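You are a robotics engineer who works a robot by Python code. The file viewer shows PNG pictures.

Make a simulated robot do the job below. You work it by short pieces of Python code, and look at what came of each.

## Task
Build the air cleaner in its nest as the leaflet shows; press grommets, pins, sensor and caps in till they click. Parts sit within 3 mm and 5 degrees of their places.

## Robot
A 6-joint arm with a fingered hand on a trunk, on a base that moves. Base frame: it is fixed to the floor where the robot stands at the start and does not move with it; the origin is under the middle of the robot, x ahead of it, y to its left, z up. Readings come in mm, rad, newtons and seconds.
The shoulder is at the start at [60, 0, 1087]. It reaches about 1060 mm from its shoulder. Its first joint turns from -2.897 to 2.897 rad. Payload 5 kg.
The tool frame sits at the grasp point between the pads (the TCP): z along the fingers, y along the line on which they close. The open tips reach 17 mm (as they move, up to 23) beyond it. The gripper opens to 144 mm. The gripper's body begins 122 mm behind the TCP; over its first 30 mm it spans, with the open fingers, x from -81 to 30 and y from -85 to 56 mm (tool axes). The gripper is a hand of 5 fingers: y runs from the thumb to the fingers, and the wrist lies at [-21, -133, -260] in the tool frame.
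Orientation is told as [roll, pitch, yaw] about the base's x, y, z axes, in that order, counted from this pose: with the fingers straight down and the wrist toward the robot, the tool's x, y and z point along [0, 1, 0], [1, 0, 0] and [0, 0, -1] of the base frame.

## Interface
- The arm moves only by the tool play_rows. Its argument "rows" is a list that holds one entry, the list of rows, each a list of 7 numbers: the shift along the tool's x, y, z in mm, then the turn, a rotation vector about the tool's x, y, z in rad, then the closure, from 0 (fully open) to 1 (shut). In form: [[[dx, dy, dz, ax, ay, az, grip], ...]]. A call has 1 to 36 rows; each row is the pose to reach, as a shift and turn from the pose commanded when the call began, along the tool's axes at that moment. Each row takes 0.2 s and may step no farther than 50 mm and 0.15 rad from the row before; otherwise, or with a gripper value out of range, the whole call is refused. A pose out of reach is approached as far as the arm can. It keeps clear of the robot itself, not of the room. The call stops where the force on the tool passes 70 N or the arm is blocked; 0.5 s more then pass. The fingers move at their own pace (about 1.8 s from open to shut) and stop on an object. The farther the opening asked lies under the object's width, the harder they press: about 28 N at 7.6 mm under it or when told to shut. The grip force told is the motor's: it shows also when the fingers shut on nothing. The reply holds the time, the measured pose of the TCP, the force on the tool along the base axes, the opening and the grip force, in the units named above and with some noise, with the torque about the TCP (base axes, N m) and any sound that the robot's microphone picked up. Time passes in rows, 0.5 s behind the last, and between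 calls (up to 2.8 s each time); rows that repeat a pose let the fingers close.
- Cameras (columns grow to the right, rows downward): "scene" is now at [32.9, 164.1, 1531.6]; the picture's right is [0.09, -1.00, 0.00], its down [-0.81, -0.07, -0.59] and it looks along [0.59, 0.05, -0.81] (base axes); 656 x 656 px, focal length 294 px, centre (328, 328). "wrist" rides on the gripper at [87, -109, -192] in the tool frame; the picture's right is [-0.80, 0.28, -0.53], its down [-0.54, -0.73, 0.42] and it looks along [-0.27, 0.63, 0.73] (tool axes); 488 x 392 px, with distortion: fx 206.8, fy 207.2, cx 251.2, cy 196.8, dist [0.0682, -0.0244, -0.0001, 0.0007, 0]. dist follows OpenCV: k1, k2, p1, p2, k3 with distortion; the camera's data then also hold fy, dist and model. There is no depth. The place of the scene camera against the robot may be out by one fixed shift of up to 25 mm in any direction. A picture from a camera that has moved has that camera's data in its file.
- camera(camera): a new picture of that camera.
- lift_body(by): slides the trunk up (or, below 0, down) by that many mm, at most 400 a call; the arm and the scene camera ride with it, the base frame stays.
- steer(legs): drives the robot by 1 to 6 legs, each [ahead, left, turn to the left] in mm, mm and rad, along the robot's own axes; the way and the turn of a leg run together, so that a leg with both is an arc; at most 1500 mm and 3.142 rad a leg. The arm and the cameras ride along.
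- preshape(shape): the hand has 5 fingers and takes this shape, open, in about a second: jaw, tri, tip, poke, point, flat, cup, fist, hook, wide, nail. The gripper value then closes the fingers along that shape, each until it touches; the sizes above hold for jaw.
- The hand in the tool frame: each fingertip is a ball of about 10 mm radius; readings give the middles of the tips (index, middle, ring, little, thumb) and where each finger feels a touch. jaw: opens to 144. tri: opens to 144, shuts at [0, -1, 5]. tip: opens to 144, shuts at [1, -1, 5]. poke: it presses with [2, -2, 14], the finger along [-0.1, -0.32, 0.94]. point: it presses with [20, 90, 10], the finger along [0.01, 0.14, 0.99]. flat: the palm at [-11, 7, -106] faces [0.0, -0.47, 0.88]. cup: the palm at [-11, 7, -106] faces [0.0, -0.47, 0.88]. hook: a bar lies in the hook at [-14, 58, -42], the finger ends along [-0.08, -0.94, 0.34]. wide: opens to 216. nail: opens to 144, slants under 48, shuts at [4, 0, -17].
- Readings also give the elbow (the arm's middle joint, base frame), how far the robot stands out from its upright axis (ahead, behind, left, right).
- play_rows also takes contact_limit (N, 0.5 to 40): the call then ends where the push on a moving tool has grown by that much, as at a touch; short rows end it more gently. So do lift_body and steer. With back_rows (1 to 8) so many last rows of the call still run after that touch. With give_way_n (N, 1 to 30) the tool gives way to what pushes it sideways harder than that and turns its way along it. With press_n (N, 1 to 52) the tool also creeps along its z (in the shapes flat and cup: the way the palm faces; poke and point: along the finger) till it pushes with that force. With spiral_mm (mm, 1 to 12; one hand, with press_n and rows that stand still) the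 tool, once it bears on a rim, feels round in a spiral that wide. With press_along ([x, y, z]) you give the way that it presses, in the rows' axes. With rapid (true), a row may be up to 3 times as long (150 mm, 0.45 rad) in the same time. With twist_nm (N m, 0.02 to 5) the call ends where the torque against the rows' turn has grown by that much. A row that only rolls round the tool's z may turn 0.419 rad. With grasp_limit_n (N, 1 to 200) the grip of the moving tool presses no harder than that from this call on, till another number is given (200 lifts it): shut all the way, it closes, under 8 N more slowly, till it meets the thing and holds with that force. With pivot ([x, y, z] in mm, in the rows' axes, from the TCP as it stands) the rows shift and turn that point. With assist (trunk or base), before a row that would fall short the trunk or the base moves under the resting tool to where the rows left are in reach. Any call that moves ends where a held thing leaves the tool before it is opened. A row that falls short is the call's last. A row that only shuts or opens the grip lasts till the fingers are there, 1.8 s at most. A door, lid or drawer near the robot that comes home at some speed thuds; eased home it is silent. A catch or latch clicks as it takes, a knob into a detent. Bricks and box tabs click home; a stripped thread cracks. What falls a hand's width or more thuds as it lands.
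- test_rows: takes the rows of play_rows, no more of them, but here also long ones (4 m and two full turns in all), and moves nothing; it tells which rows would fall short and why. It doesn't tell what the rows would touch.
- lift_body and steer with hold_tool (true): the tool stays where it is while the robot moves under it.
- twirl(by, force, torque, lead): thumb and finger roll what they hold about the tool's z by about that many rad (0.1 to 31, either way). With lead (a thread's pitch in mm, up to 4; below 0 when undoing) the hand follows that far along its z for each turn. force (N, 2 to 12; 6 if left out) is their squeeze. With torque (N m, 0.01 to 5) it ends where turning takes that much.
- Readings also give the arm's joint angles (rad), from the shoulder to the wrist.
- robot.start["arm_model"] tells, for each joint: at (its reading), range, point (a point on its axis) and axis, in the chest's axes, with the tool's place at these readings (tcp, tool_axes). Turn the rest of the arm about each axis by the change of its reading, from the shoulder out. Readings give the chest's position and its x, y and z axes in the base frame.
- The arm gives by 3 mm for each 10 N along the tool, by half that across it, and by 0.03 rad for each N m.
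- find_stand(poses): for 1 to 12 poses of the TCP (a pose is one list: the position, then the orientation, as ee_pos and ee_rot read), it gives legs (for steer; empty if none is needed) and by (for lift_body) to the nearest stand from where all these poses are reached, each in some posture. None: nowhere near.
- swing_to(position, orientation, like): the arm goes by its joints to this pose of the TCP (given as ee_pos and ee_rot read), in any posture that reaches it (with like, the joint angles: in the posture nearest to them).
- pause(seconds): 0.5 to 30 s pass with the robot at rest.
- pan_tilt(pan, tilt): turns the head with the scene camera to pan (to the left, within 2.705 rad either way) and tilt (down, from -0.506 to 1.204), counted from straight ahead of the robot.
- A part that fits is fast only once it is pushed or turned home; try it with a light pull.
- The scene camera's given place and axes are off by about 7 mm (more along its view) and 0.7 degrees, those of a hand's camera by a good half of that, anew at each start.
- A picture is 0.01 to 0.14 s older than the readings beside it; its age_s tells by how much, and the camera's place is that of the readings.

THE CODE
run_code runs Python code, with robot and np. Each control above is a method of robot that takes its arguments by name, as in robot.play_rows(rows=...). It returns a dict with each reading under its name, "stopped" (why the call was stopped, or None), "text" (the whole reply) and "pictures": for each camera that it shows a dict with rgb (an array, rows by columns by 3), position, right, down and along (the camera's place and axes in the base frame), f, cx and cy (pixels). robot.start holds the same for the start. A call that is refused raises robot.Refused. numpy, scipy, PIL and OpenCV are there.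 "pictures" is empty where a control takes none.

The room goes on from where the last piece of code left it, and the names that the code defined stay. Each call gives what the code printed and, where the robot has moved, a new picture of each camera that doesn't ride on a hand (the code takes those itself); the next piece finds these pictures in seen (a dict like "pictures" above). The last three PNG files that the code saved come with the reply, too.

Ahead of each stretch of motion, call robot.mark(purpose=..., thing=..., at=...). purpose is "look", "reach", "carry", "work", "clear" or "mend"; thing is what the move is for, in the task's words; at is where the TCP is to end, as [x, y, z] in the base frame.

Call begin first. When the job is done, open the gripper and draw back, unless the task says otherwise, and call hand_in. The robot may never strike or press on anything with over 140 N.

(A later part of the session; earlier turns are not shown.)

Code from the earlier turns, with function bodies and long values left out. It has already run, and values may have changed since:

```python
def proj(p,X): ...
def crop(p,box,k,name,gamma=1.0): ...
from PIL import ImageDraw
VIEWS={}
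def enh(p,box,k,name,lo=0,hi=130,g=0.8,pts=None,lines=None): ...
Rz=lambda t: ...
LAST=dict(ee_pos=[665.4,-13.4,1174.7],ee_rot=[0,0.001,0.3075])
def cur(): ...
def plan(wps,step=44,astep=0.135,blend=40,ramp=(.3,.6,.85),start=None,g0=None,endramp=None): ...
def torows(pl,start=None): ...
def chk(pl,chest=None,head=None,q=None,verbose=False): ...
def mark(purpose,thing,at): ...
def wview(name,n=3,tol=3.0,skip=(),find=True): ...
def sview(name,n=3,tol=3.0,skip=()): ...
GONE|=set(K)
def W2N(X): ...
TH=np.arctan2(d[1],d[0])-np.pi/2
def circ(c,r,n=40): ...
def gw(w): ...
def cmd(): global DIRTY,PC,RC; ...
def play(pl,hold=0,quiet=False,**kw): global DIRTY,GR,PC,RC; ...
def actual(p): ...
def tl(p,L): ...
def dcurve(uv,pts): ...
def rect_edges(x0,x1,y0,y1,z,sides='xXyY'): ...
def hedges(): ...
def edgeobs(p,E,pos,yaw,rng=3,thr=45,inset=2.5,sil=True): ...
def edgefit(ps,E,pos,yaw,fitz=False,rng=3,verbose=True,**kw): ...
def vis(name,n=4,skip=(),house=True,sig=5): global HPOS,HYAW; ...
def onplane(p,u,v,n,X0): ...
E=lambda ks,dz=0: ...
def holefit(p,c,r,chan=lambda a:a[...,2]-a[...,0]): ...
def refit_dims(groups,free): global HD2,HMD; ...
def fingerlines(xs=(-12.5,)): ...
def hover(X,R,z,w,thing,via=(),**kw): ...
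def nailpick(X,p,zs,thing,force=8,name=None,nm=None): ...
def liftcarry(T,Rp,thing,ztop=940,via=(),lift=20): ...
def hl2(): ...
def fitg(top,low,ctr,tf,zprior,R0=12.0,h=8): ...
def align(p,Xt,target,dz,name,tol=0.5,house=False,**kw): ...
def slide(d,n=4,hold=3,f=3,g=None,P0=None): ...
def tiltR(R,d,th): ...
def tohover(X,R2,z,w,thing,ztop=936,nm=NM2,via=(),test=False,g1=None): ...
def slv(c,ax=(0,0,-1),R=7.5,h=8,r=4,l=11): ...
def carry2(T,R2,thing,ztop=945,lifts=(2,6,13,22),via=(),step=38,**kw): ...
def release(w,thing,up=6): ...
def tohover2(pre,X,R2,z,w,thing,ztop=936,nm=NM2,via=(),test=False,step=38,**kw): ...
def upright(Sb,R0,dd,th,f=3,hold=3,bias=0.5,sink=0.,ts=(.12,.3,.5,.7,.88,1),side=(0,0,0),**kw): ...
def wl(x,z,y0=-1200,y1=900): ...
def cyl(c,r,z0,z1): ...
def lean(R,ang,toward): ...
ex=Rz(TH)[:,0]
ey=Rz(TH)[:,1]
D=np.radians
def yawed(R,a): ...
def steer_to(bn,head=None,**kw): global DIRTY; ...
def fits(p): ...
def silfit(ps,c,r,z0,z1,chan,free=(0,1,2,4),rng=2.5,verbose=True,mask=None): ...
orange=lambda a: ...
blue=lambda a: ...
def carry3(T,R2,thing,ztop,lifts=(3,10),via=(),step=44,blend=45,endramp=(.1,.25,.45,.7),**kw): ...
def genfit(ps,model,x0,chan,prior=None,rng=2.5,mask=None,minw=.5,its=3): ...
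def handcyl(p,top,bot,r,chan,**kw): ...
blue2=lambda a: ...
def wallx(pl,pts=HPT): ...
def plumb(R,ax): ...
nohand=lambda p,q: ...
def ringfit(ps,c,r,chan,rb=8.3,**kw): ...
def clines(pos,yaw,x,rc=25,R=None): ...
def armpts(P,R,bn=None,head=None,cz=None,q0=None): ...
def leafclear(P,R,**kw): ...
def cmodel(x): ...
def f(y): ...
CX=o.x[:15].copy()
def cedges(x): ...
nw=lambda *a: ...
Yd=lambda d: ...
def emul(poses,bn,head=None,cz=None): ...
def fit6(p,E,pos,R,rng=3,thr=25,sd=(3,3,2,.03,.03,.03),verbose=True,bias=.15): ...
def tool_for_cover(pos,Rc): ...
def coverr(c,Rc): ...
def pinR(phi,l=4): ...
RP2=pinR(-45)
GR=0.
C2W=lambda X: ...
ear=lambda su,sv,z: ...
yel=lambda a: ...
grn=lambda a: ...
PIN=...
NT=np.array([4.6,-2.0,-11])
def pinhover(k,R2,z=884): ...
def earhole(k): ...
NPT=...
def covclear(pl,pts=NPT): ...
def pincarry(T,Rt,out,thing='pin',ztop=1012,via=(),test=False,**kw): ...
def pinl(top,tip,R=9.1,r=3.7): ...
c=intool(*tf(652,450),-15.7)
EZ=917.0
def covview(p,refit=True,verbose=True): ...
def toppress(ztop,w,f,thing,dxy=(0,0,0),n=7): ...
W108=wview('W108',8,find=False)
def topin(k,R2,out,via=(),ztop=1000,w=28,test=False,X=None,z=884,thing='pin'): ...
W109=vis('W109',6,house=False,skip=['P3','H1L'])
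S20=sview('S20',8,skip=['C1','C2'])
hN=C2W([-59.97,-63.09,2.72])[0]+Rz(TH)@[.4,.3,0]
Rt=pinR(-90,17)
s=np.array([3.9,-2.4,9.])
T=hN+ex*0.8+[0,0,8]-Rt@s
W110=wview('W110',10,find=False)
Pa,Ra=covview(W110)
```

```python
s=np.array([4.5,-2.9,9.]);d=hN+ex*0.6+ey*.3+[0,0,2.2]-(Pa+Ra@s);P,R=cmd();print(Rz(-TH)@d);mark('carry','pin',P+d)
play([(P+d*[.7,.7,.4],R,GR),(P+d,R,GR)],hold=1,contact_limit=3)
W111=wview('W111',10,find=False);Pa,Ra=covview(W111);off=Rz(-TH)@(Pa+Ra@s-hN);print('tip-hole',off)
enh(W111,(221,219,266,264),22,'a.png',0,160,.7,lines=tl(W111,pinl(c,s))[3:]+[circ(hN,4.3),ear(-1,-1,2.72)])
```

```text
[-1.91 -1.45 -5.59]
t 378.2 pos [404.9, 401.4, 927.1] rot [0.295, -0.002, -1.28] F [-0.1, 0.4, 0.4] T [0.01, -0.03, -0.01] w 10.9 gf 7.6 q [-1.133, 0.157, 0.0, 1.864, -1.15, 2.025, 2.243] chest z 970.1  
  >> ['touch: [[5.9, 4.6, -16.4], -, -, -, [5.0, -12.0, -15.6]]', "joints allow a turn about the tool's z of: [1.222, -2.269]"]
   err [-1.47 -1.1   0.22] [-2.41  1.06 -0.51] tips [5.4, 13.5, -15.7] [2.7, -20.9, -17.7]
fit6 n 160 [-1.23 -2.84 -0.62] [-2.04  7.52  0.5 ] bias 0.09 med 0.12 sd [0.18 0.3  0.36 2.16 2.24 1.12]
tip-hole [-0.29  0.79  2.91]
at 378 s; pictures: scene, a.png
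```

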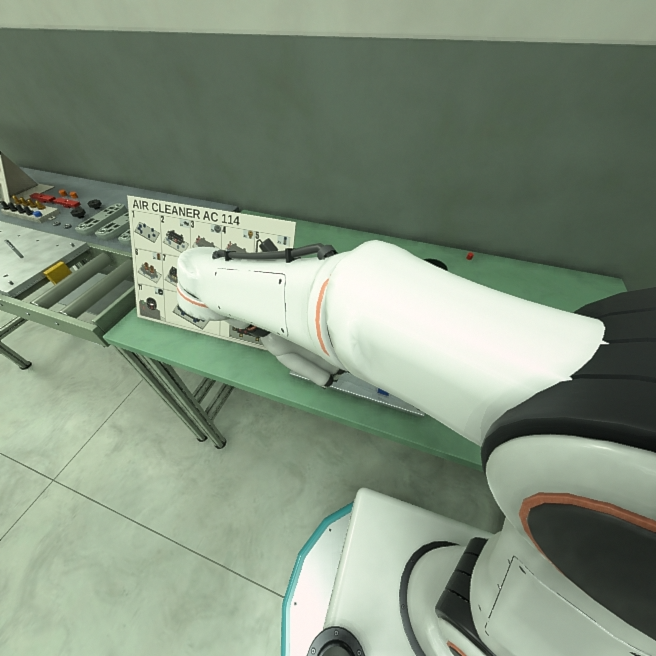

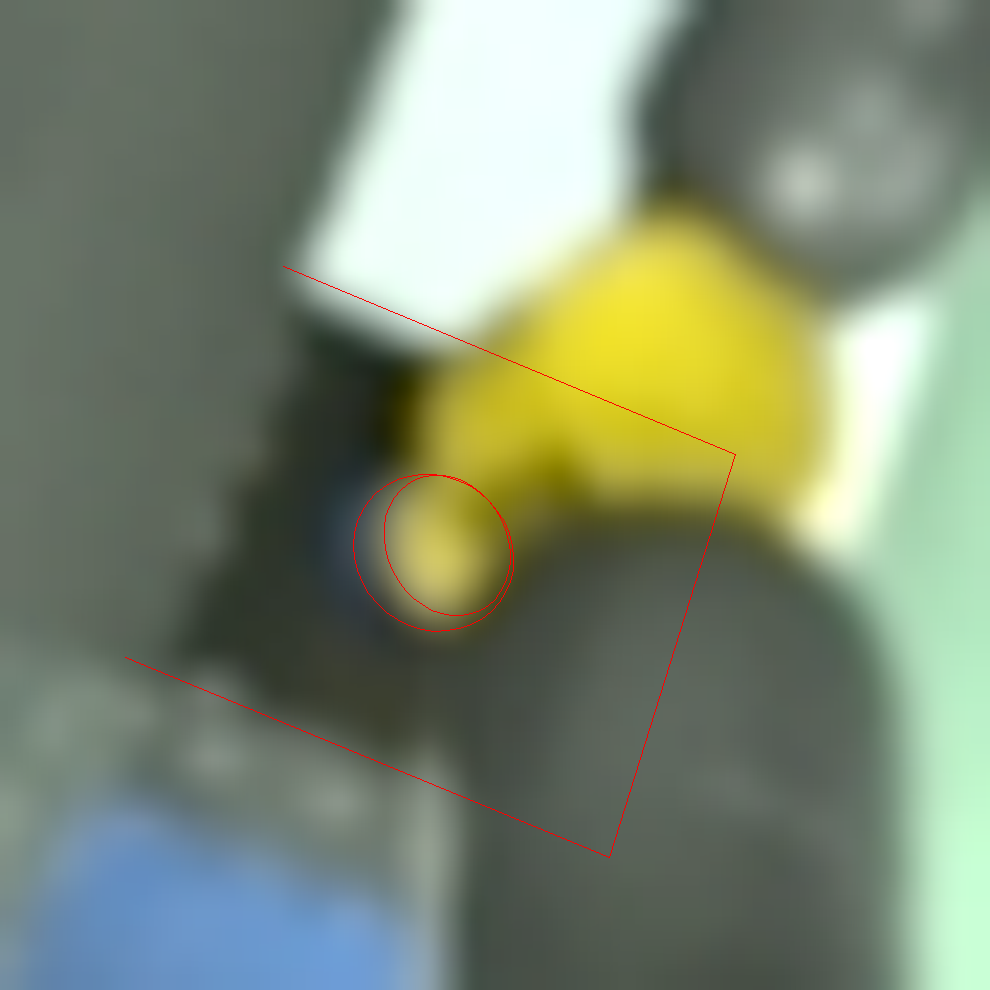

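```python
import inspect
print(cur())
print(cmd() if callable(cmd) else cmd)
```

```text
(array([404.9, 401.4, 927.1]), array([[ 0.92,  0.29,  0.28],
       [ 0.27, -0.96,  0.08],
       [ 0.29,  0.  , -0.96]]))
(array([406.37, 402.5 , 926.88]), array([[ 0.92,  0.29,  0.28],
       [ 0.27, -0.96,  0.08],
       [ 0.29,  0.  , -0.96]]))
at 378 s; pictures: none, as the robot has not moved
```

```python
P,R=cmd();T=P+1.2*ex-0.6*ey-[0,0,1.6];dn=list(R.T@[0,0,-1])
mark('work','pin',T-[0,0,10])
r=play([(T-ex*s_-[0,0,1],R,GR) for s_ in (0,0,.7,1.4,2.0)],hold=2,press_n=2,press_along=dn)
p=wview('W112',3,find=False);Pa,Ra=covview(p)
print('tip-hole',(Pa+Ra@s-hN)@np.array([ex,ey,[0,0,1]]).T)
u=proj(p,np.array([hN]))[0];print(u)
from PIL import Image
im=p['rgb'] if 'rgb' in p else None
print(p.keys())
```

```text
t 379.8 pos [405.0, 402.5, 922.9] rot [0.295, -0.001, -1.28] F [0.2, 1.0, 1.4] T [0.02, 0.04, 0.0] w 10.9 gf 7.7 q [-1.133, 0.157, 0.0, 1.874, -1.141, 2.009, 2.257] chest z 970.2  
  >> ['mean force: [0.14, 0.9, 1.37]', 'touch: [[6.5, 5.5, -14.8], -, -, -, [4.7, -12.2, -16.1]]', "joints allow a turn about the tool's z of: [1.047, -2.269]"]
   err [-0.78  0.8  -1.38] [-1.45  1.35 -0.51] tips [5.4, 13.5, -15.7] [2.7, -20.9, -17.7]
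fit6 n 158 [-1.   -0.83 -0.19] [-0.83  8.45  2.25] bias 0.08 med 0.11 sd [0.21 0.4  0.36 2.09 2.21 1.04]
tip-hole [-0.55  0.07 -1.84]
[240.8  242.36]
dict_keys(['position', 'right', 'down', 'along', 'f', 'cx', 'cy', 'fy', 'dist', 'model', 'age_s', 'rgb', 'kind', 'pos0', 'R0', 'obs', 'name', 'ee', 'Rt', 'tips', 'd'])
at 380 s; pictures: scene
```

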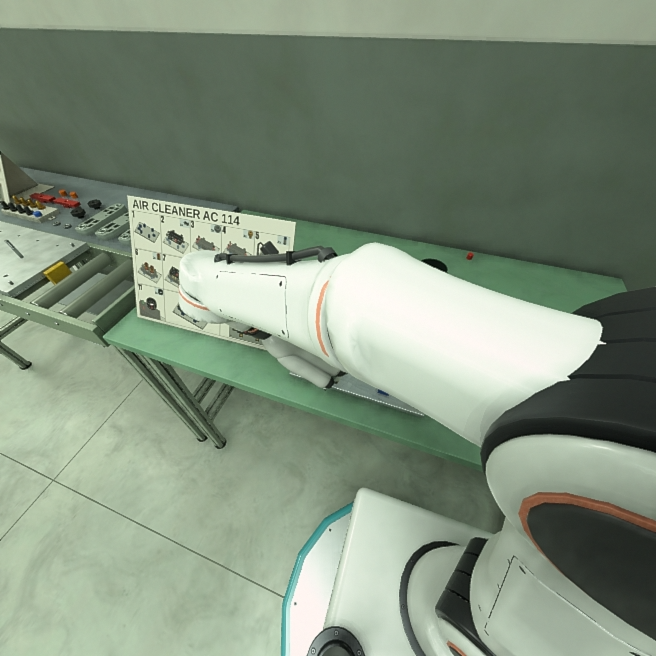

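```python
r=upright(np.array([4.3,-2,7]),pinR(-90,6),-ex,D(11),f=5,hold=4,sink=3,bias=0,side=+1.2*ex)
p=wview('W113',3,find=False);Pa,Ra=covview(p)
print('tip-hole',(Pa+Ra@s-hN)@np.array([ex,ey,[0,0,1]]).T)
```

```text
t 382.0 pos [402.9, 401.1, 917.2] rot [0.108, 0.002, -1.281] F [-9.9, -4.1, 7.2] T [0.1, -0.24, -0.01] w 4.5 gf 7.8 q [-1.047, 0.204, 0.0, 1.794, -1.077, 2.073, 2.037] chest z 969.9  
  >> ['mean force: [-9.6, -4.31, 7.3]', 'touch: [[9.8, 2.3, -16.3], -, -, -, [9.0, -8.6, -16.6]]', "joints allow a turn about the tool's z of: [1.396, -2.094]"]
   err [-4.47 -1.19 -2.54] [ 2.86 -2.57 -1.51] tips [5.7, 7.8, -16.9] [2.6, -14.8, -18.5]
fit6 n 123 [-1.   -1.58 -0.75] [-0.78  5.72 -1.2 ] bias -0.05 med 0.08 sd [0.11 0.25 0.44 1.68 1.98 0.78]
tip-hole [-4.39 -0.15 -7.94]
at 382 s; pictures: scene
```

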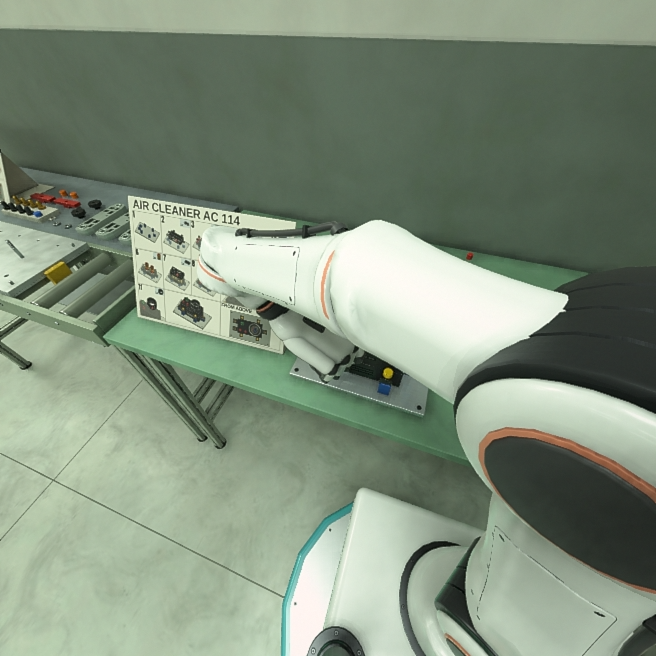

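```python
a=enh(VIEWS['W112'],(190,170,300,280),7,None,0,200);b=enh(VIEWS['W113'],(190,170,300,280),7,None,0,200,pts=np.array([hN]))
im=Image.new('RGB',(1540,770));im.paste(a,(0,0));im.paste(b,(770,0));im.save('a.png')
crop(VIEWS['W113'],(0,0,488,392),2.5,'b.png',.7)
```

```text
at 382 s; pictures: a.png, b.png
```

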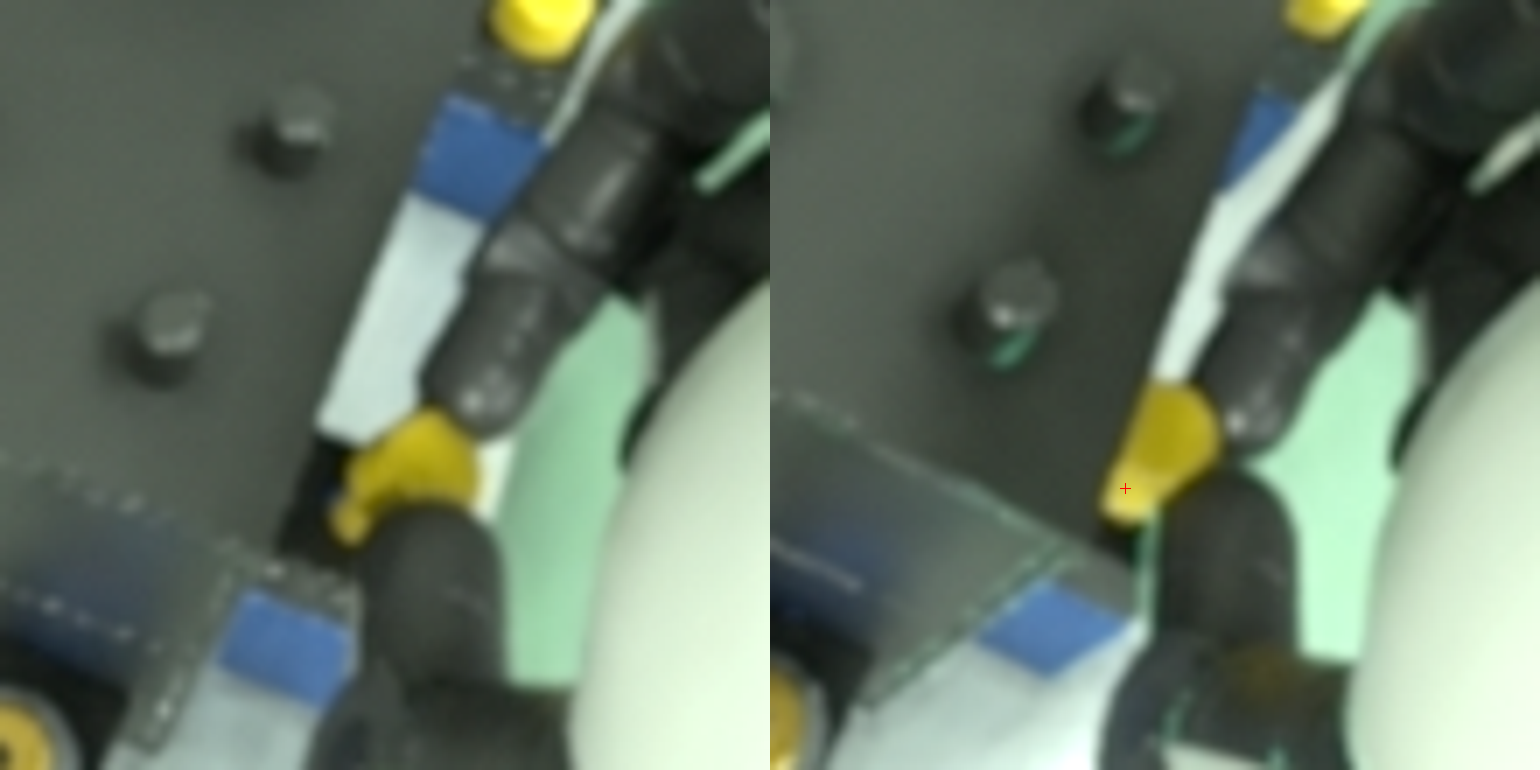

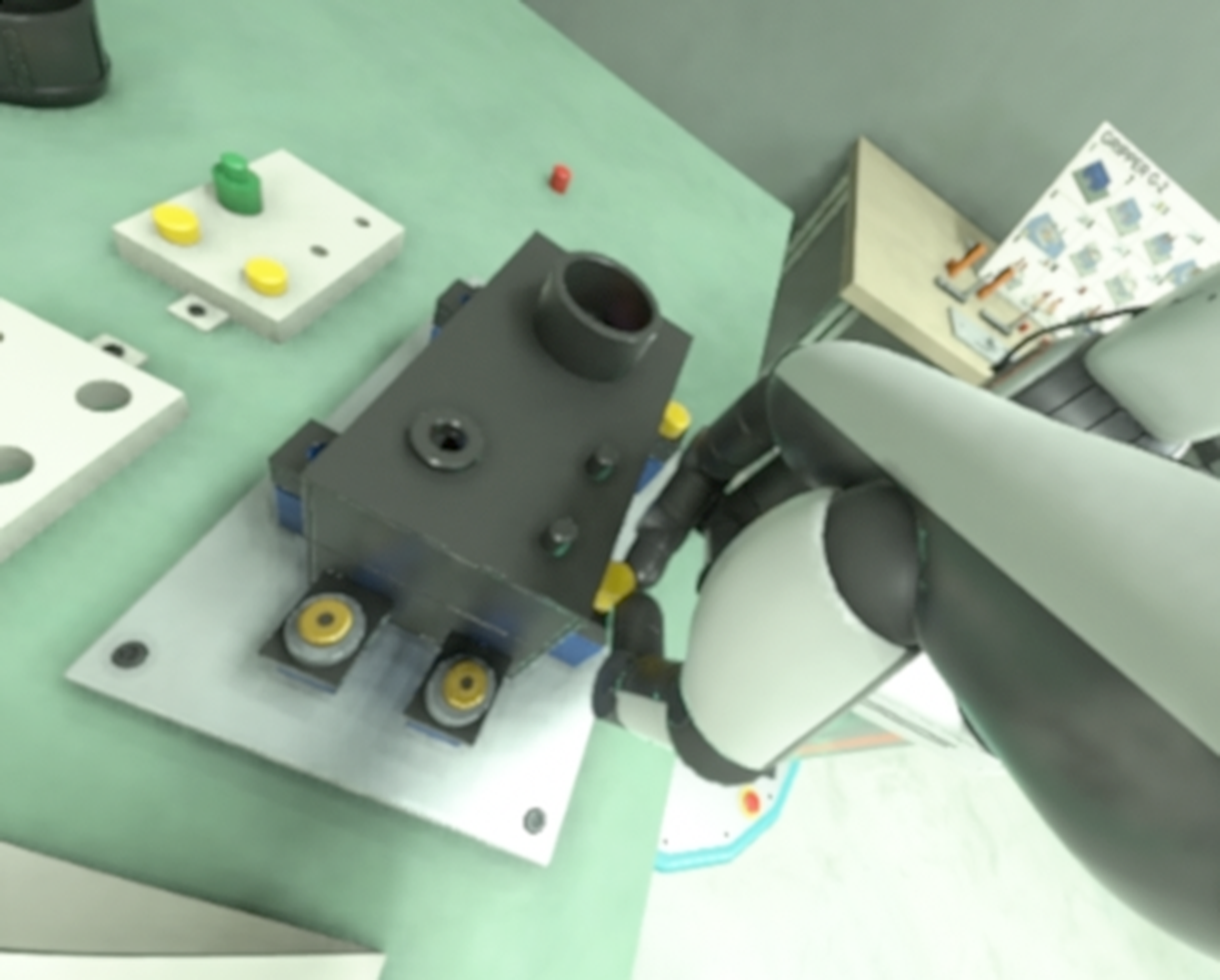

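```python
p=wview('W114',10,find=False);Pa,Ra=covview(p)
def ring_(c,r,ax=np.array([0,0,1.])):
    a=np.cross(ax,ey);a/=np.linalg.norm(a);b=np.cross(ax,a);t=np.linspace(0,2*np.pi,40)[:,None];return c+r*(np.cos(t)*a+np.sin(t)*b)
ims=[]
for top in (925,931,935):
    L=[ring_(np.r_[hN[:2],top],9.25),ring_(np.r_[hN[:2],top-8],9.25),ring_(hN,4)]
    ims.append(enh(p,(222,212,272,262),12,None,0,220,lines=L))
im=Image.new('RGB',(1800,600));[im.paste(x,(600*i,0)) for i,x in enumerate(ims)];im.save('a.png')
tips=np.array(LAST['fingertips']);M=np.array([ex,ey,[0,0,1]])
print((Pa+tips@Ra.T-hN)@M.T)
print((Pa+np.array([[9.8,2.3,-16.3],[9,-8.6,-16.6]])@Ra.T-hN)@M.T)
print((cmd()[0]-hN)@M.T,(Pa-hN)@M.T,(np.array(LAST['ee_pos'])-hN)@M.T)
print((p['position']-hN)@M.T)
```

```text
fit6 n 124 [-1.01 -1.58 -0.74] [-0.67  6.09 -1.16] bias -0.05 med 0.09 sd [0.11 0.25 0.45 1.7  2.   0.79]
[[ -6.13 -10.88  17.86]
 [-31.09   1.24  81.26]
 [-56.2    2.24  88.75]
 [-72.32   4.44  95.06]
 [ -9.38  11.72  19.13]]
[[-1.99 -5.38 17.74]
 [-2.81  5.52 17.96]]
[-7.32 -4.27 -2.46] [-9.87 -3.05  0.44] [-11.2  -4.2   0.2]
[ 54.49 106.89 200.33]
at 382 s; pictures: scene, a.png
```

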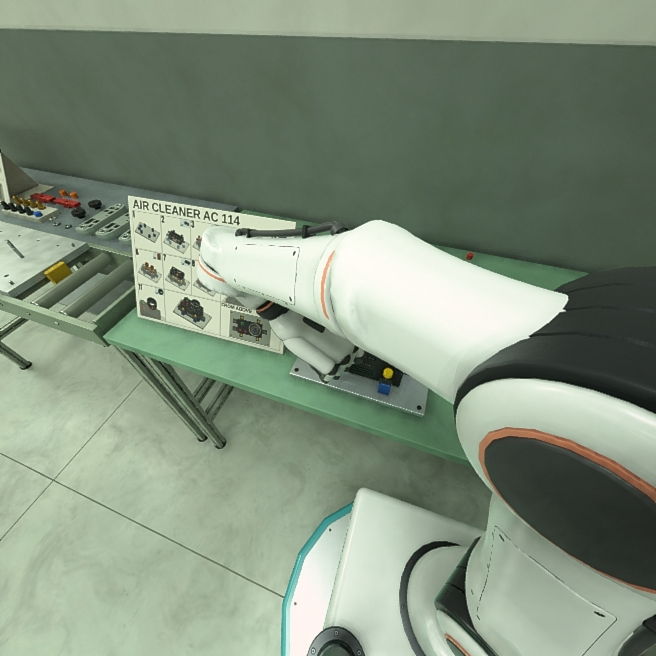

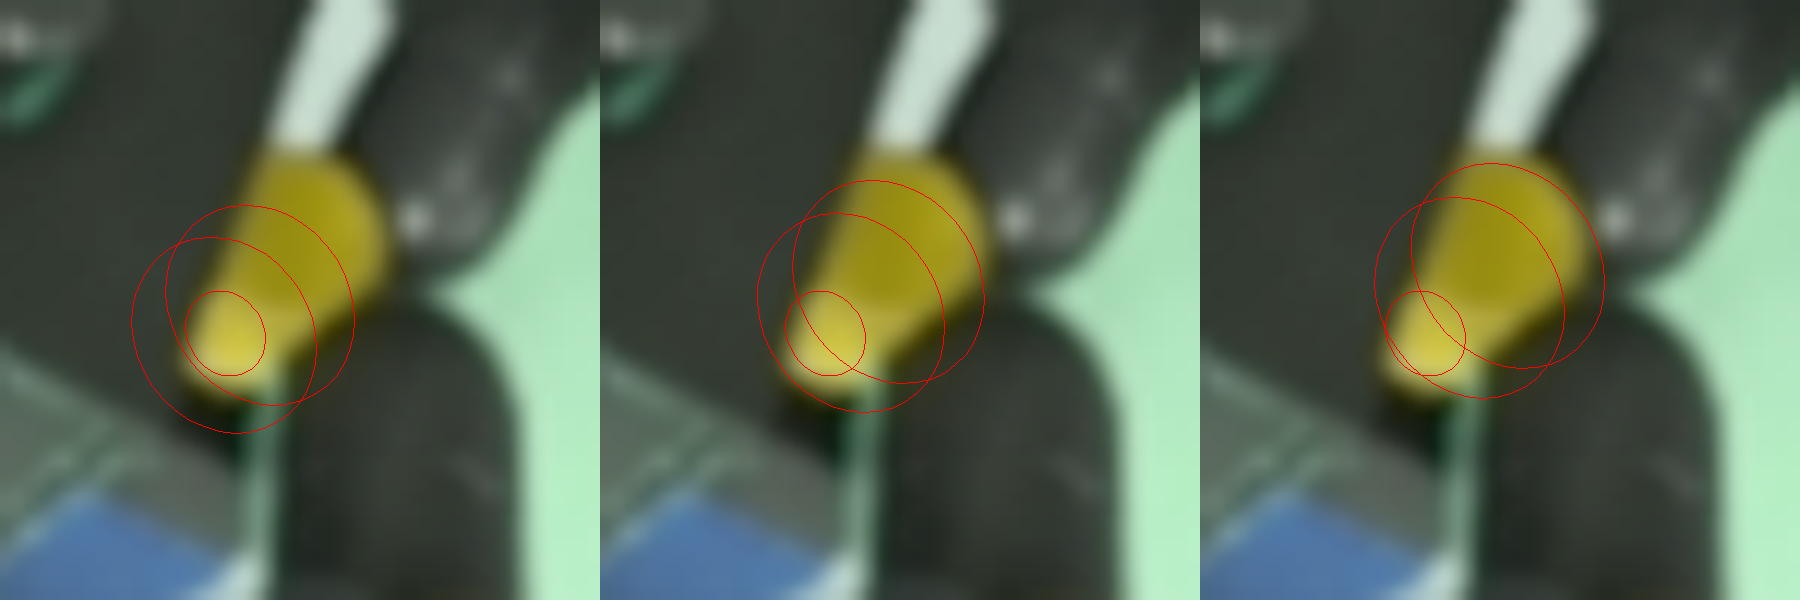

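```python
def pinlines(tip,ax,rh=9.25):
    ax=ax/np.linalg.norm(ax);return [ring_(tip,3.75,ax),ring_(tip+16.5*ax,rh,ax),ring_(tip+24.5*ax,rh,ax)]
ims=[]
for n in ('W111','W112'):
    q=VIEWS[n];Pq,Rq=actual(q);ims.append(enh(q,(222,212,272,262),12,None,0,220,lines=pinlines(Pq+Rq@s,-Rq[:,2])+[ring_(hN,4)]))
ims.append(enh(p,(222,212,272,262),12,None,0,220))
for n in ('W111','W112'):
    ims.append(enh(VIEWS[n],(222,212,272,262),12,None,0,220))
ims.append(enh(p,(245,145,295,195),12,None,0,255))
im=Image.new('RGB',(1800,1200));[im.paste(x,(600*(i%3),600*(i//3))) for i,x in enumerate(ims)];im.save('a.png')
```

```text
at 382 s; pictures: a.png
```

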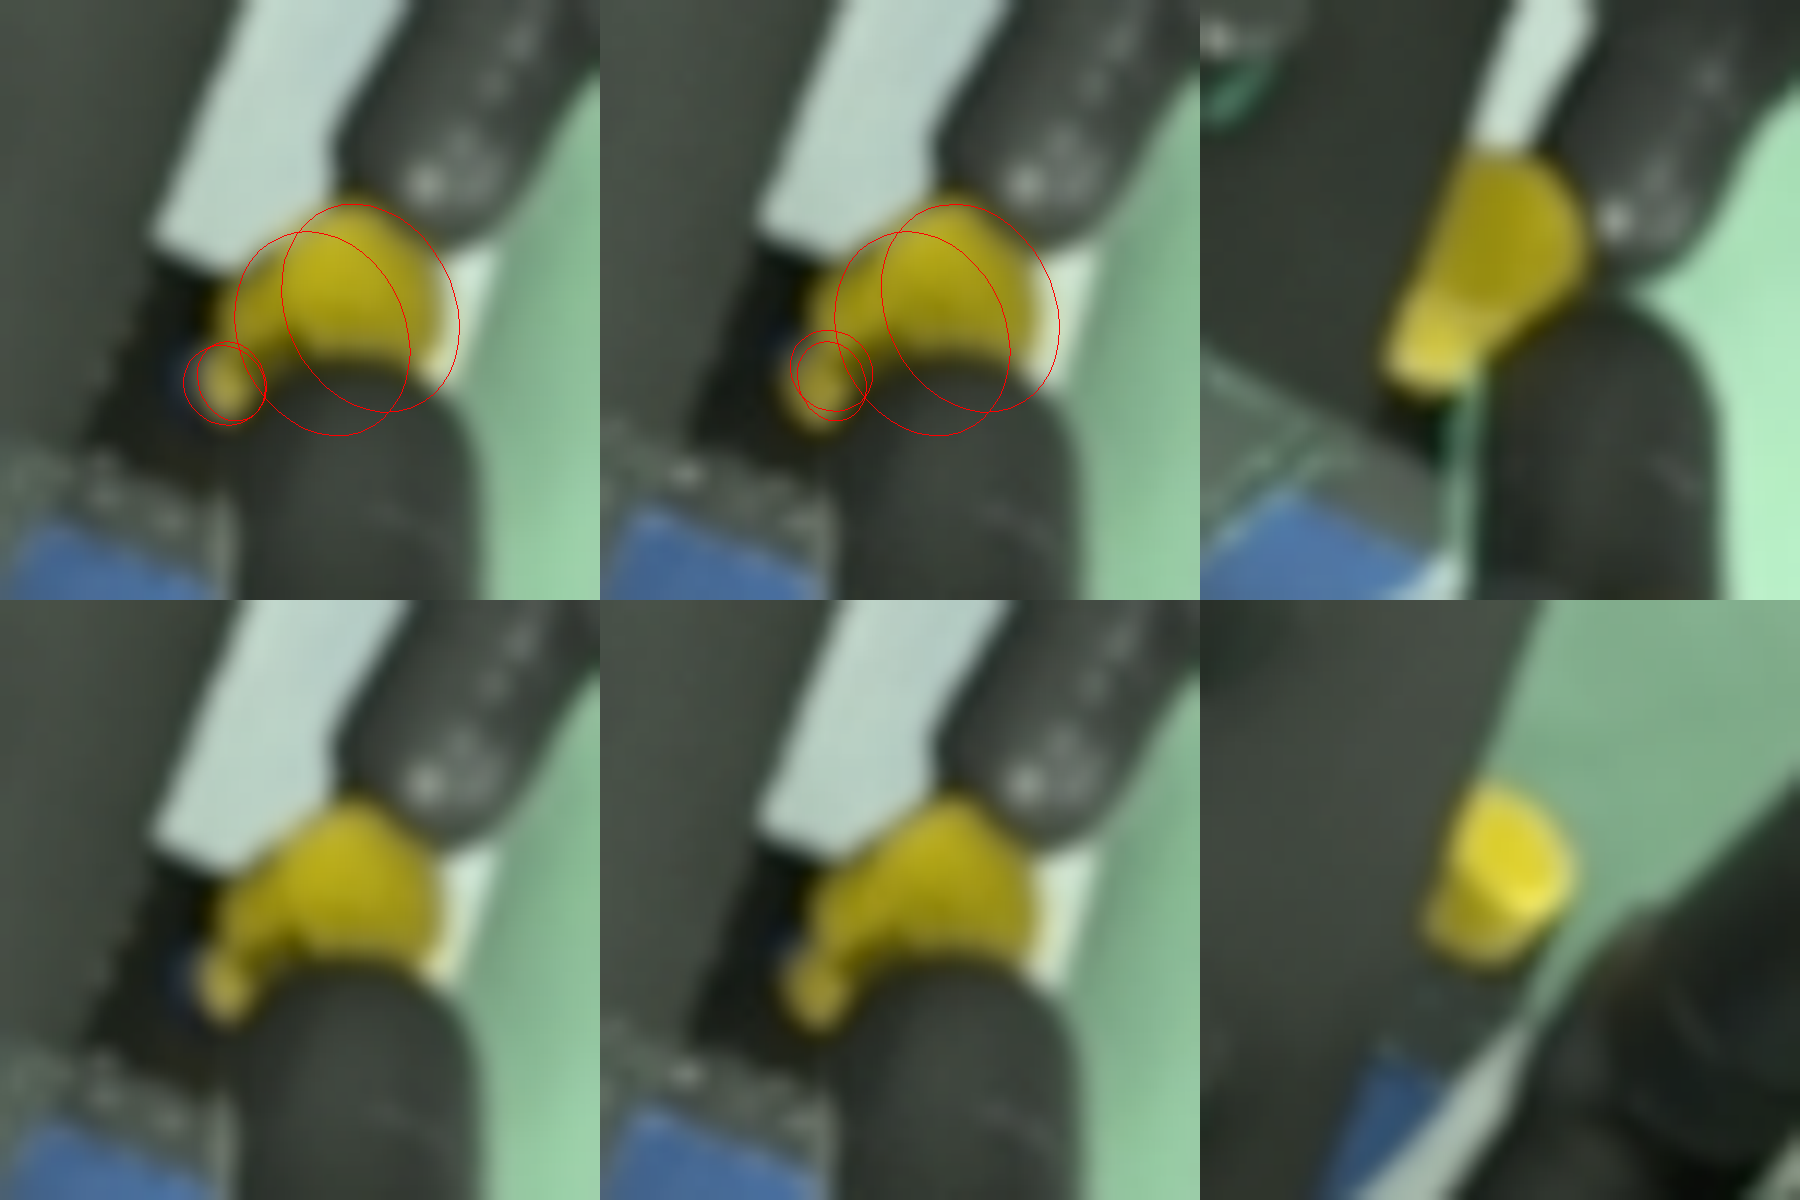

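```python
import matplotlib
ims=[]
names=[n for n in VIEWS if n[0]=='W' and n[1:].isdigit() and int(n[1:])>=99]
print(names)
for n in names[:15]:
    im=enh(VIEWS[n],(218,208,278,268),6,None,0,240);ImageDraw.Draw(im).text((5,5),n,fill='red');ims.append(im)
im=Image.new('RGB',(1800,1080));[im.paste(x,(360*(i%5),360*(i//5))) for i,x in enumerate(ims)];im.save('a.png')
```

```text
['W99', 'W100', 'W101', 'W102', 'W103', 'W104', 'W105', 'W106', 'W107', 'W108', 'W109', 'W110', 'W111', 'W112', 'W113', 'W114']
at 382 s; pictures: a.png
```

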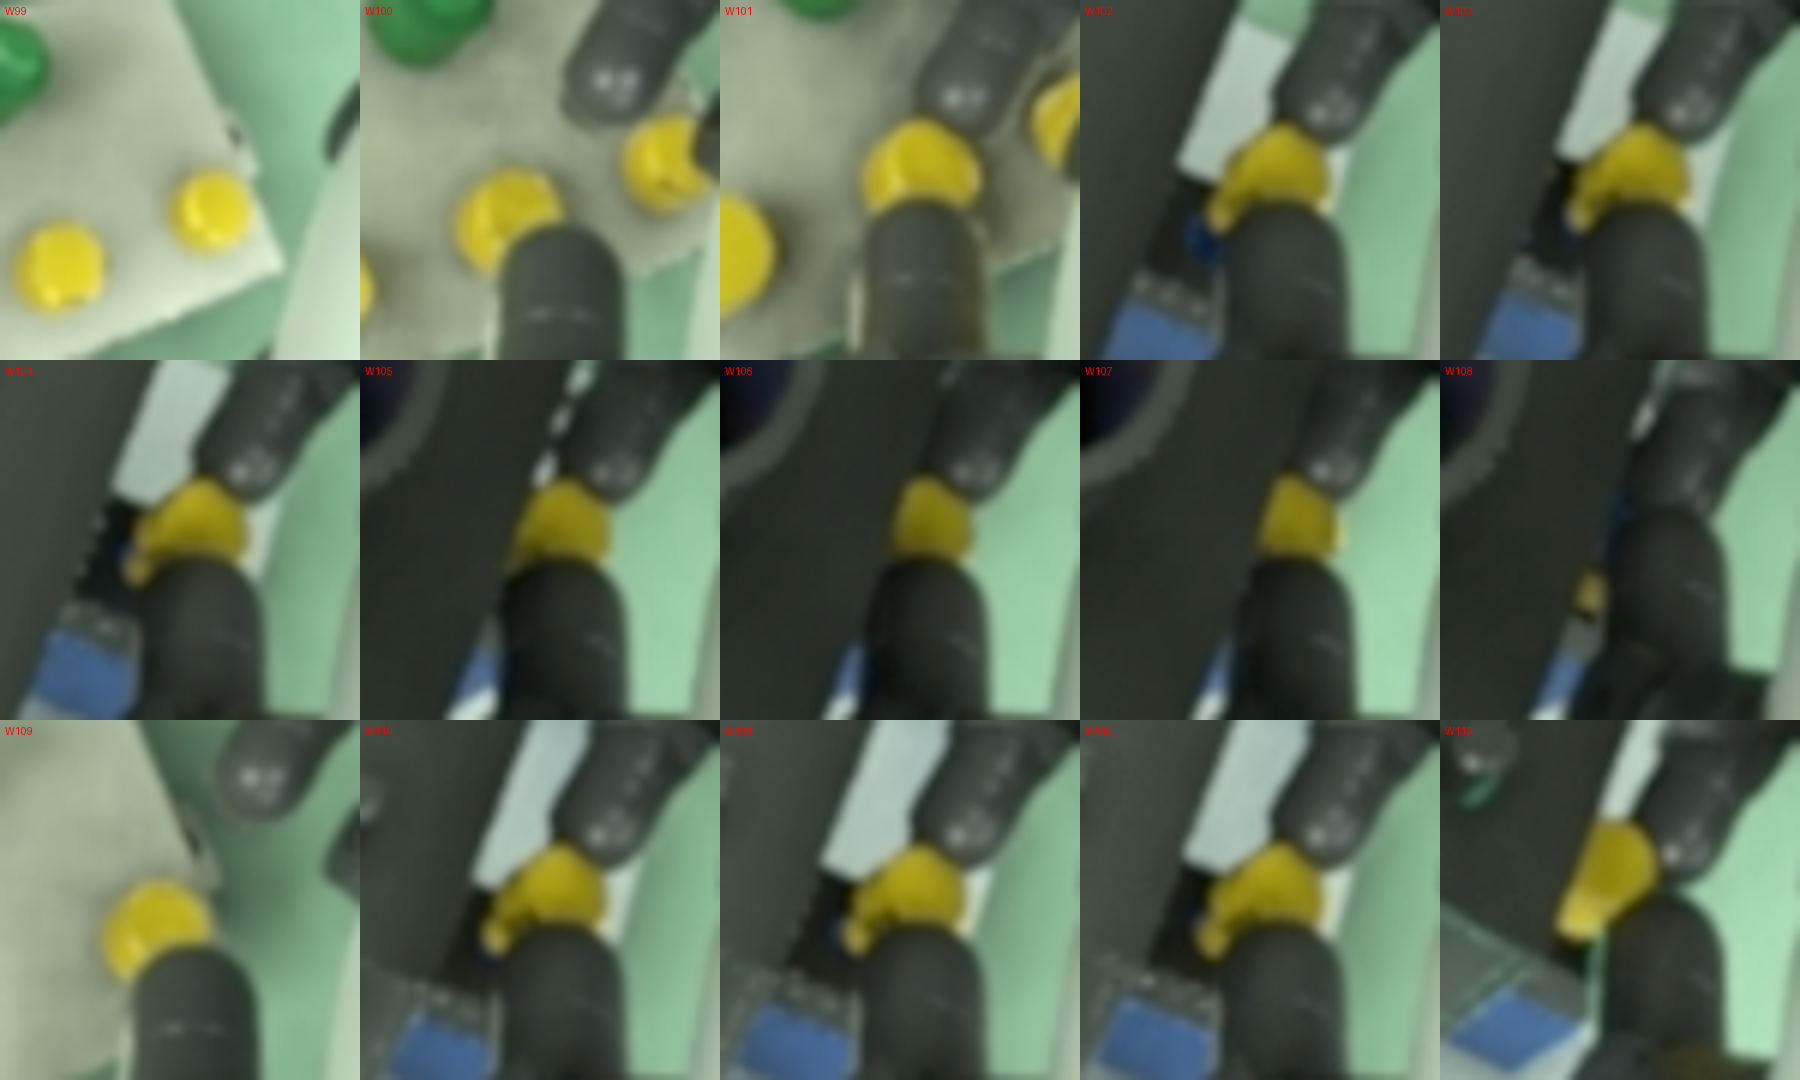

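```python
print(cmodel(CX[3:]))
def sph(p,c,r):
    ax=c-p['position'];ax/=np.linalg.norm(ax);return ring_(c,r,ax)
L=[sph(p,Pa+Ra@tips[0],9),sph(p,Pa+Ra@tips[4],9),ring_(hN,4)]
m=cmodel(CX[3:])
tp=Pa+np.array([[9.8,2.3,-16.3],[9,-8.6,-16.6]])@Ra.T
a=enh(p,(217,207,277,267),15,None,0,220,lines=L,pts=tp)
g=p['rgb'].astype(float);y_=np.clip(yel(g)/140,0,1)
b=Image.fromarray((np.stack([y_,g[...,0]/200,g[...,2]/200],-1).clip(0,1)*255).astype(np.uint8)).crop((217,207,277,267)).resize((900,900),Image.NEAREST)
im=Image.new('RGB',(1800,900));im.paste(a,(0,0));im.paste(b,(900,0));im.save('a.png')
np.set_printoptions(linewidth=250)
print(g[222:248,235:257,0].astype(int))
```

```text
{'A': [-89.92, 49.84, np.float64(41.98660351609891)], 'B': [-89.92, -49.84, np.float64(41.98660351609891)], 'C': [89.92, -49.84, np.float64(41.98660351609891)], 'D': [89.92, 49.84, np.float64(41.98660351609891)], 'a': [-89.92, 49.84, 0], 'b': [-89.92, -49.84, 0], 'c': [89.92, -49.84, 0], 'd': [89.92, 49.84, 0], 'col': [np.float64(34.52196313451088), 0, np.float64(71.39400086129858)], 'n1': [np.float64(-71.11892554671171), np.float64(-27.329133103231282), np.float64(53.957218775791006)], 'n2': [np.float64(-30.02102467565508), np.float64(-27.329133103231282), np.float64(53.957218775791006)], 'n1b': [np.float64(-71.11892554671171), np.float64(-27.329133103231282), np.float64(41.98660351609891)], 'n2b': [np.float64(-30.02102467565508), np.float64(-27.329133103231282), np.float64(41.98660351609891)], 's': [np.float64(-56.86932500533497), np.float64(22.520691329635902), np.float64(47.8880023745034)], 'h1': [-59.97, -63.09, np.float64(2.7195877594183706)], 'h2': [59.97, -63.09, np.float64(2.7195877594183706)], 'h3': [-59.97, 63.09, np.float64(2.7195877594183706)], 'h4': [59.97, 63.09, np.float64(2.7195877594183706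)], 'e1o': [-72.0, -76.26, np.float64(2.7195877594183706)], 'e1i': [-48.3, -76.26, np.float64(2.7195877594183706)], 'e2o': [72.0, -76.26, np.float64(2.7195877594183706)], 'e2i': [48.3, -76.26, np.float64(2.7195877594183706)], 'e3o': [-72.0, 76.26, np.float64(2.7195877594183706)], 'e3i': [-48.3, 76.26, np.float64(2.7195877594183706)], 'e4o': [72.0, 76.26, np.float64(2.7195877594183706)], 'e4i': [48.3, 76.26, np.float64(2.7195877594183706)]}
[[ 29  29  29  29  29  28  28  27  30  69 122 156 164 153 114  60  22  21  26  28  30  33]
 [ 29  29  29  29  29  28  28  27  36  77 124 149 154 137  90  37  17  24  28  30  31  34]
 [ 29  29  29  29  29  29  29  30  47  81 109 122 123 106  67  30  21  25  28  30  33  35]
 [ 30  29  30  29  30  30  30  35  60  89 103 107 107  99  80  57  37  28  29  32  34  37]
 [ 29  29  30  29  30  30  31  44  73  98 107 110 111 112 107  93  66  39  31  33  37  40]
 [ 30  30  30  30  29  30  33  54  84 103 110 113 115 118 121 115  94  61  37  36  42  46]
 [ 30  30  29  30  29  30  39  64  92 106 111 114 117 120 125 126 115  87  54  43  53  64]
 [ 30  30  30  30  30  33  47  75  99 108 113 115 118 122 126 130 128 110  74  54  73  92]
 [ 31  30  30  31  31  37  58  87 104 110 113 115 118 123 128 132 132 120  89  63  83 106]
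 [ 31  31  31  31  32  42  69  96 108 111 113 115 118 123 128 130 130 121  96  66  70  85]
 [ 32  31  31  31  33  50  81 103 111 113 113 115 118 122 127 127 126 120  97  64  49  53]
 [ 32  32  32  31  37  62  95 110 114 114 114 116 119 122 125 125 124 117  92  56  35  34]
 [ 32  32  32  33  43  75 105 115 116 116 115 116 119 123 125 124 122 110  82  48  29  27]
 [ 32  32  32  36  59  94 117 121 119 116 115 116 119 123 124 121 112  91  66  41  29  30]
 [ 32  32  33  47  83 119 132 130 124 119 118 119 121 122 119 110  90  64  45  34  29  30]
 [ 32  32  36  64 109 138 144 141 136 130 127 127 125 118 106  85  60  40  30  26  24  24]
 [ 32  32  41  79 126 149 153 150 147 142 139 135 126 103  75  52  36  27  24  22  21  20]
 [ 32  34  52  96 138 156 160 160 153 144 137 127 106  74  45  32  27  26  24  23  22  22]
 [ 32  36  65 113 149 162 167 166 158 146 125 100  72  46  32  29  28  26  26  25  25  25]
 [ 32  40  74 124 159 169 172 170 161 142 103  66  44  33  30  29  27  27  27  27  26  27]
 [ 32  39  71 118 153 165 168 167 158 131  83  42  32  32  30  29  28  28  29  29  28  29]
 [ 31  33  48  79 108 126 137 139 132 113  69  34  29  30  30  29  28  29  29  30  30  31]
 [ 30  29  27  36  55  74  83  81  83  83  55  29  27  29  28  28  28  29  30  31  32  33]
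 [ 29  26  21  17  23  31  31  28  45  60  44  26  25  28  27  27  28  29  30  31  33  34]
 [ 29  23  17  14  13  12   9  18  40  53  38  23  24  27  27  27  28  30  30  32  33  34]
 [ 35  25  18  15  13  10   8  21  43  50  33  20  23  25  25  26  28  29  31  33  35  34]]
at 382 s; pictures: a.png
```

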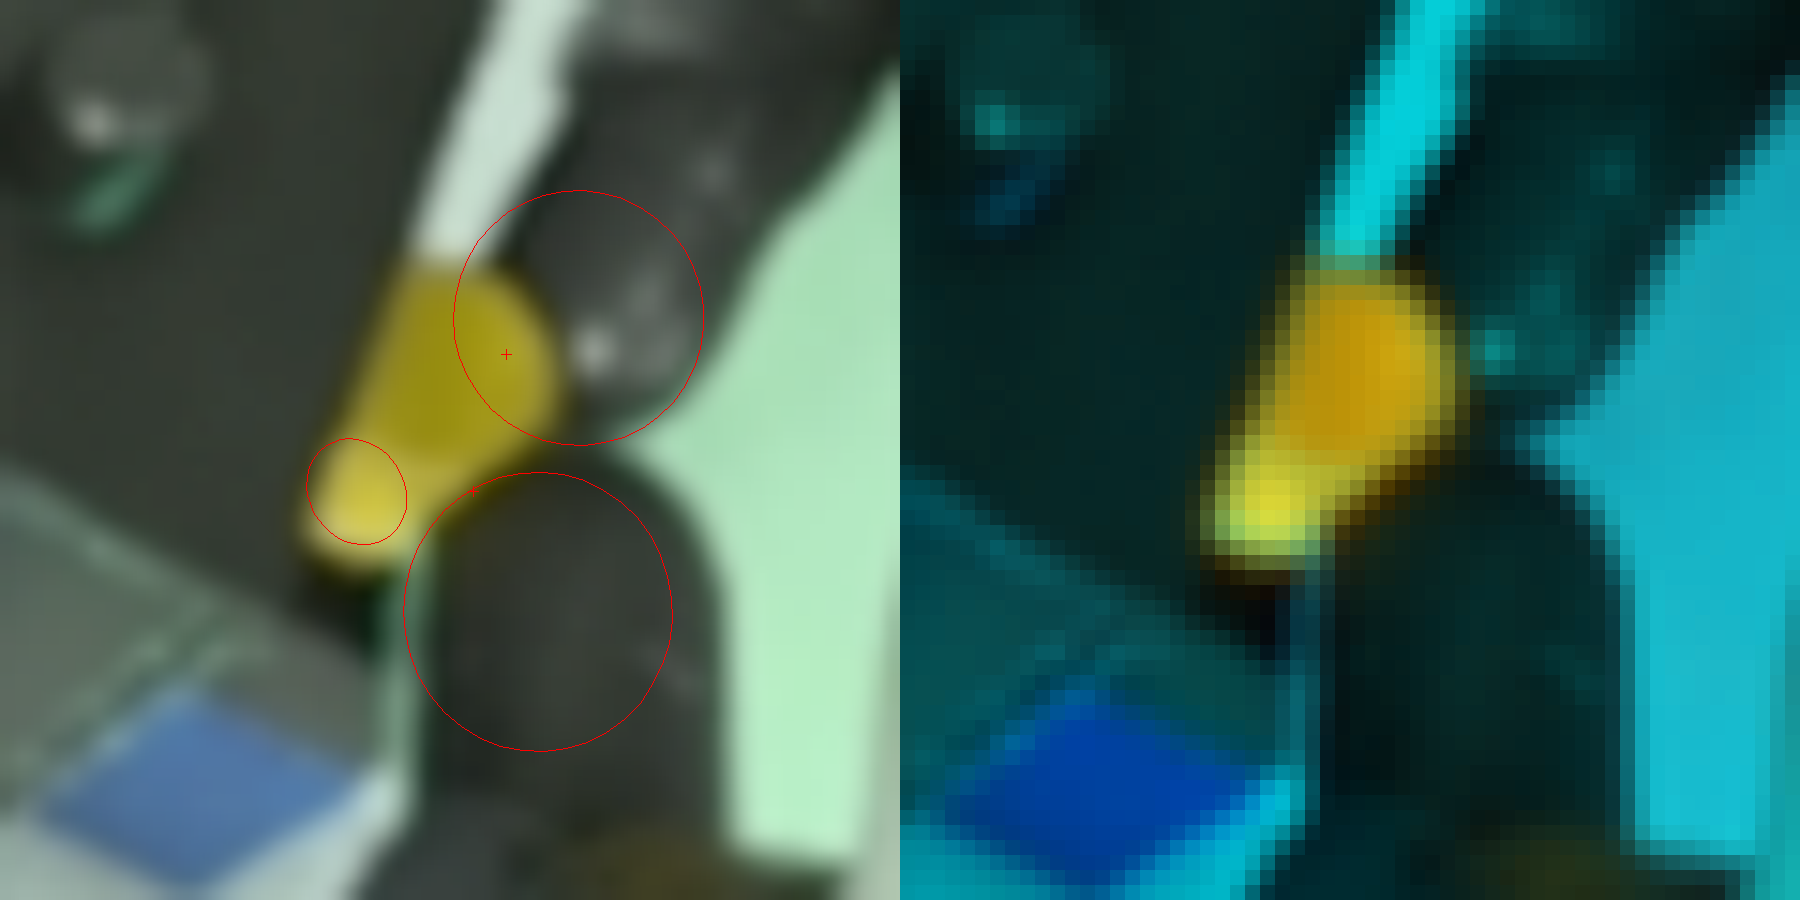

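```python
hR=C2W([59.97,-63.09,2.72]);print(W2N(hR),W2N(hN),W2N(C2W([-59.97,-63.09,2.72])))
ps=[VIEWS[n] for n in ('W110','W111','W112','W114')]
x=silfit(ps[:3],hR,8,917,927,yel,free=(0,1,2,4))
for k in ('P1','P4'):
    print(PIN[k]);silfit([VIEWS[n] for n in ('W99','W100','W109')],PIN[k],8,869.8,879,yel,free=(0,1,2,4))
ims=[]
for q in (ps[1],ps[3]):
    u=proj(q,np.array([hR]))[0].astype(int)
    ims.append(enh(q,(u[0]-18,u[1]-22,u[0]+22,u[1]+18),15,None,0,255,lines=[ring_(np.r_[hR[:2],z],8) for z in (917,925,928)]))
q=VIEWS['W100'];u=proj(q,np.array([np.r_[PIN['P1'][:2],875]]))[0].astype(int)
ims.append(enh(q,(u[0]-20,u[1]-20,u[0]+20,u[1]+20),15,None,0,255,lines=[ring_(np.r_[PIN['P1'][:2],z],8) for z in (869.8,878,881)]))
im=Image.new('RGB',(1800,600));[im.paste(x,(600*i,0)) for i,x in enumerate(ims)];im.save('a.png')
```

```text
[[-63.13 -59.13 917.02]] [-62.85  61.11 917.  ] [[-63.25  60.81 917.02]]
Traceback (most recent call last):
  File "code197", line 3, in <module>
    x=silfit(ps[:3],hR,8,917,927,yel,free=(0,1,2,4))
  File "code135", line 11, in silfit
    x=np.array([c[0],c[1],r,z0,z1],float)
                     ~^^^
IndexError: index 1 is out of bounds for axis 0 with size 1
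at 382 s; pictures: none, as the robot has not moved
```

```python
hR=hR[0]
x=silfit(ps[:3],hR,8,917,927,yel,free=(0,1,2,4))
for k in ('P1','P4'):
    print(PIN[k]);silfit([VIEWS[n] for n in ('W99','W100','W109')],PIN[k],8,869.8,879,yel,free=(0,1,2,4))
ims=[]
for q in (ps[1],ps[3]):
    u=proj(q,np.array([hR]))[0].astype(int)
    ims.append(enh(q,(u[0]-18,u[1]-22,u[0]+22,u[1]+18),15,None,0,255,lines=[ring_(np.r_[hR[:2],z],8) for z in (917,925,928)]))
q=VIEWS['W100'];u=proj(q,np.array([np.r_[PIN['P1'][:2],875]]))[0].astype(int)
ims.append(enh(q,(u[0]-20,u[1]-20,u[0]+20,u[1]+20),15,None,0,255,lines=[ring_(np.r_[PIN['P1'][:2],z],8) for z in (869.8,878,881)]))
im=Image.new('RGB',(1800,600));[im.paste(x,(600*i,0)) for i,x in enumerate(ims)];im.save('a.png')
```

```text
cyl [446.42 292.5    8.49 917.   926.45] nest [-63.55 -59.61] n 156 med 0.08
[654.61 375.87   8.37 871.12 878.72]
cyl [654.78 375.59   8.46 869.8  878.  ] nest [159.89 -39.86] n 150 med 0.09
[697.77 388.8    8.28 870.35 878.92]
cyl [697.89 388.75   8.31 869.8  878.71] nest [204.96 -39.64] n 150 med 0.08
at 382 s; pictures: a.png
```

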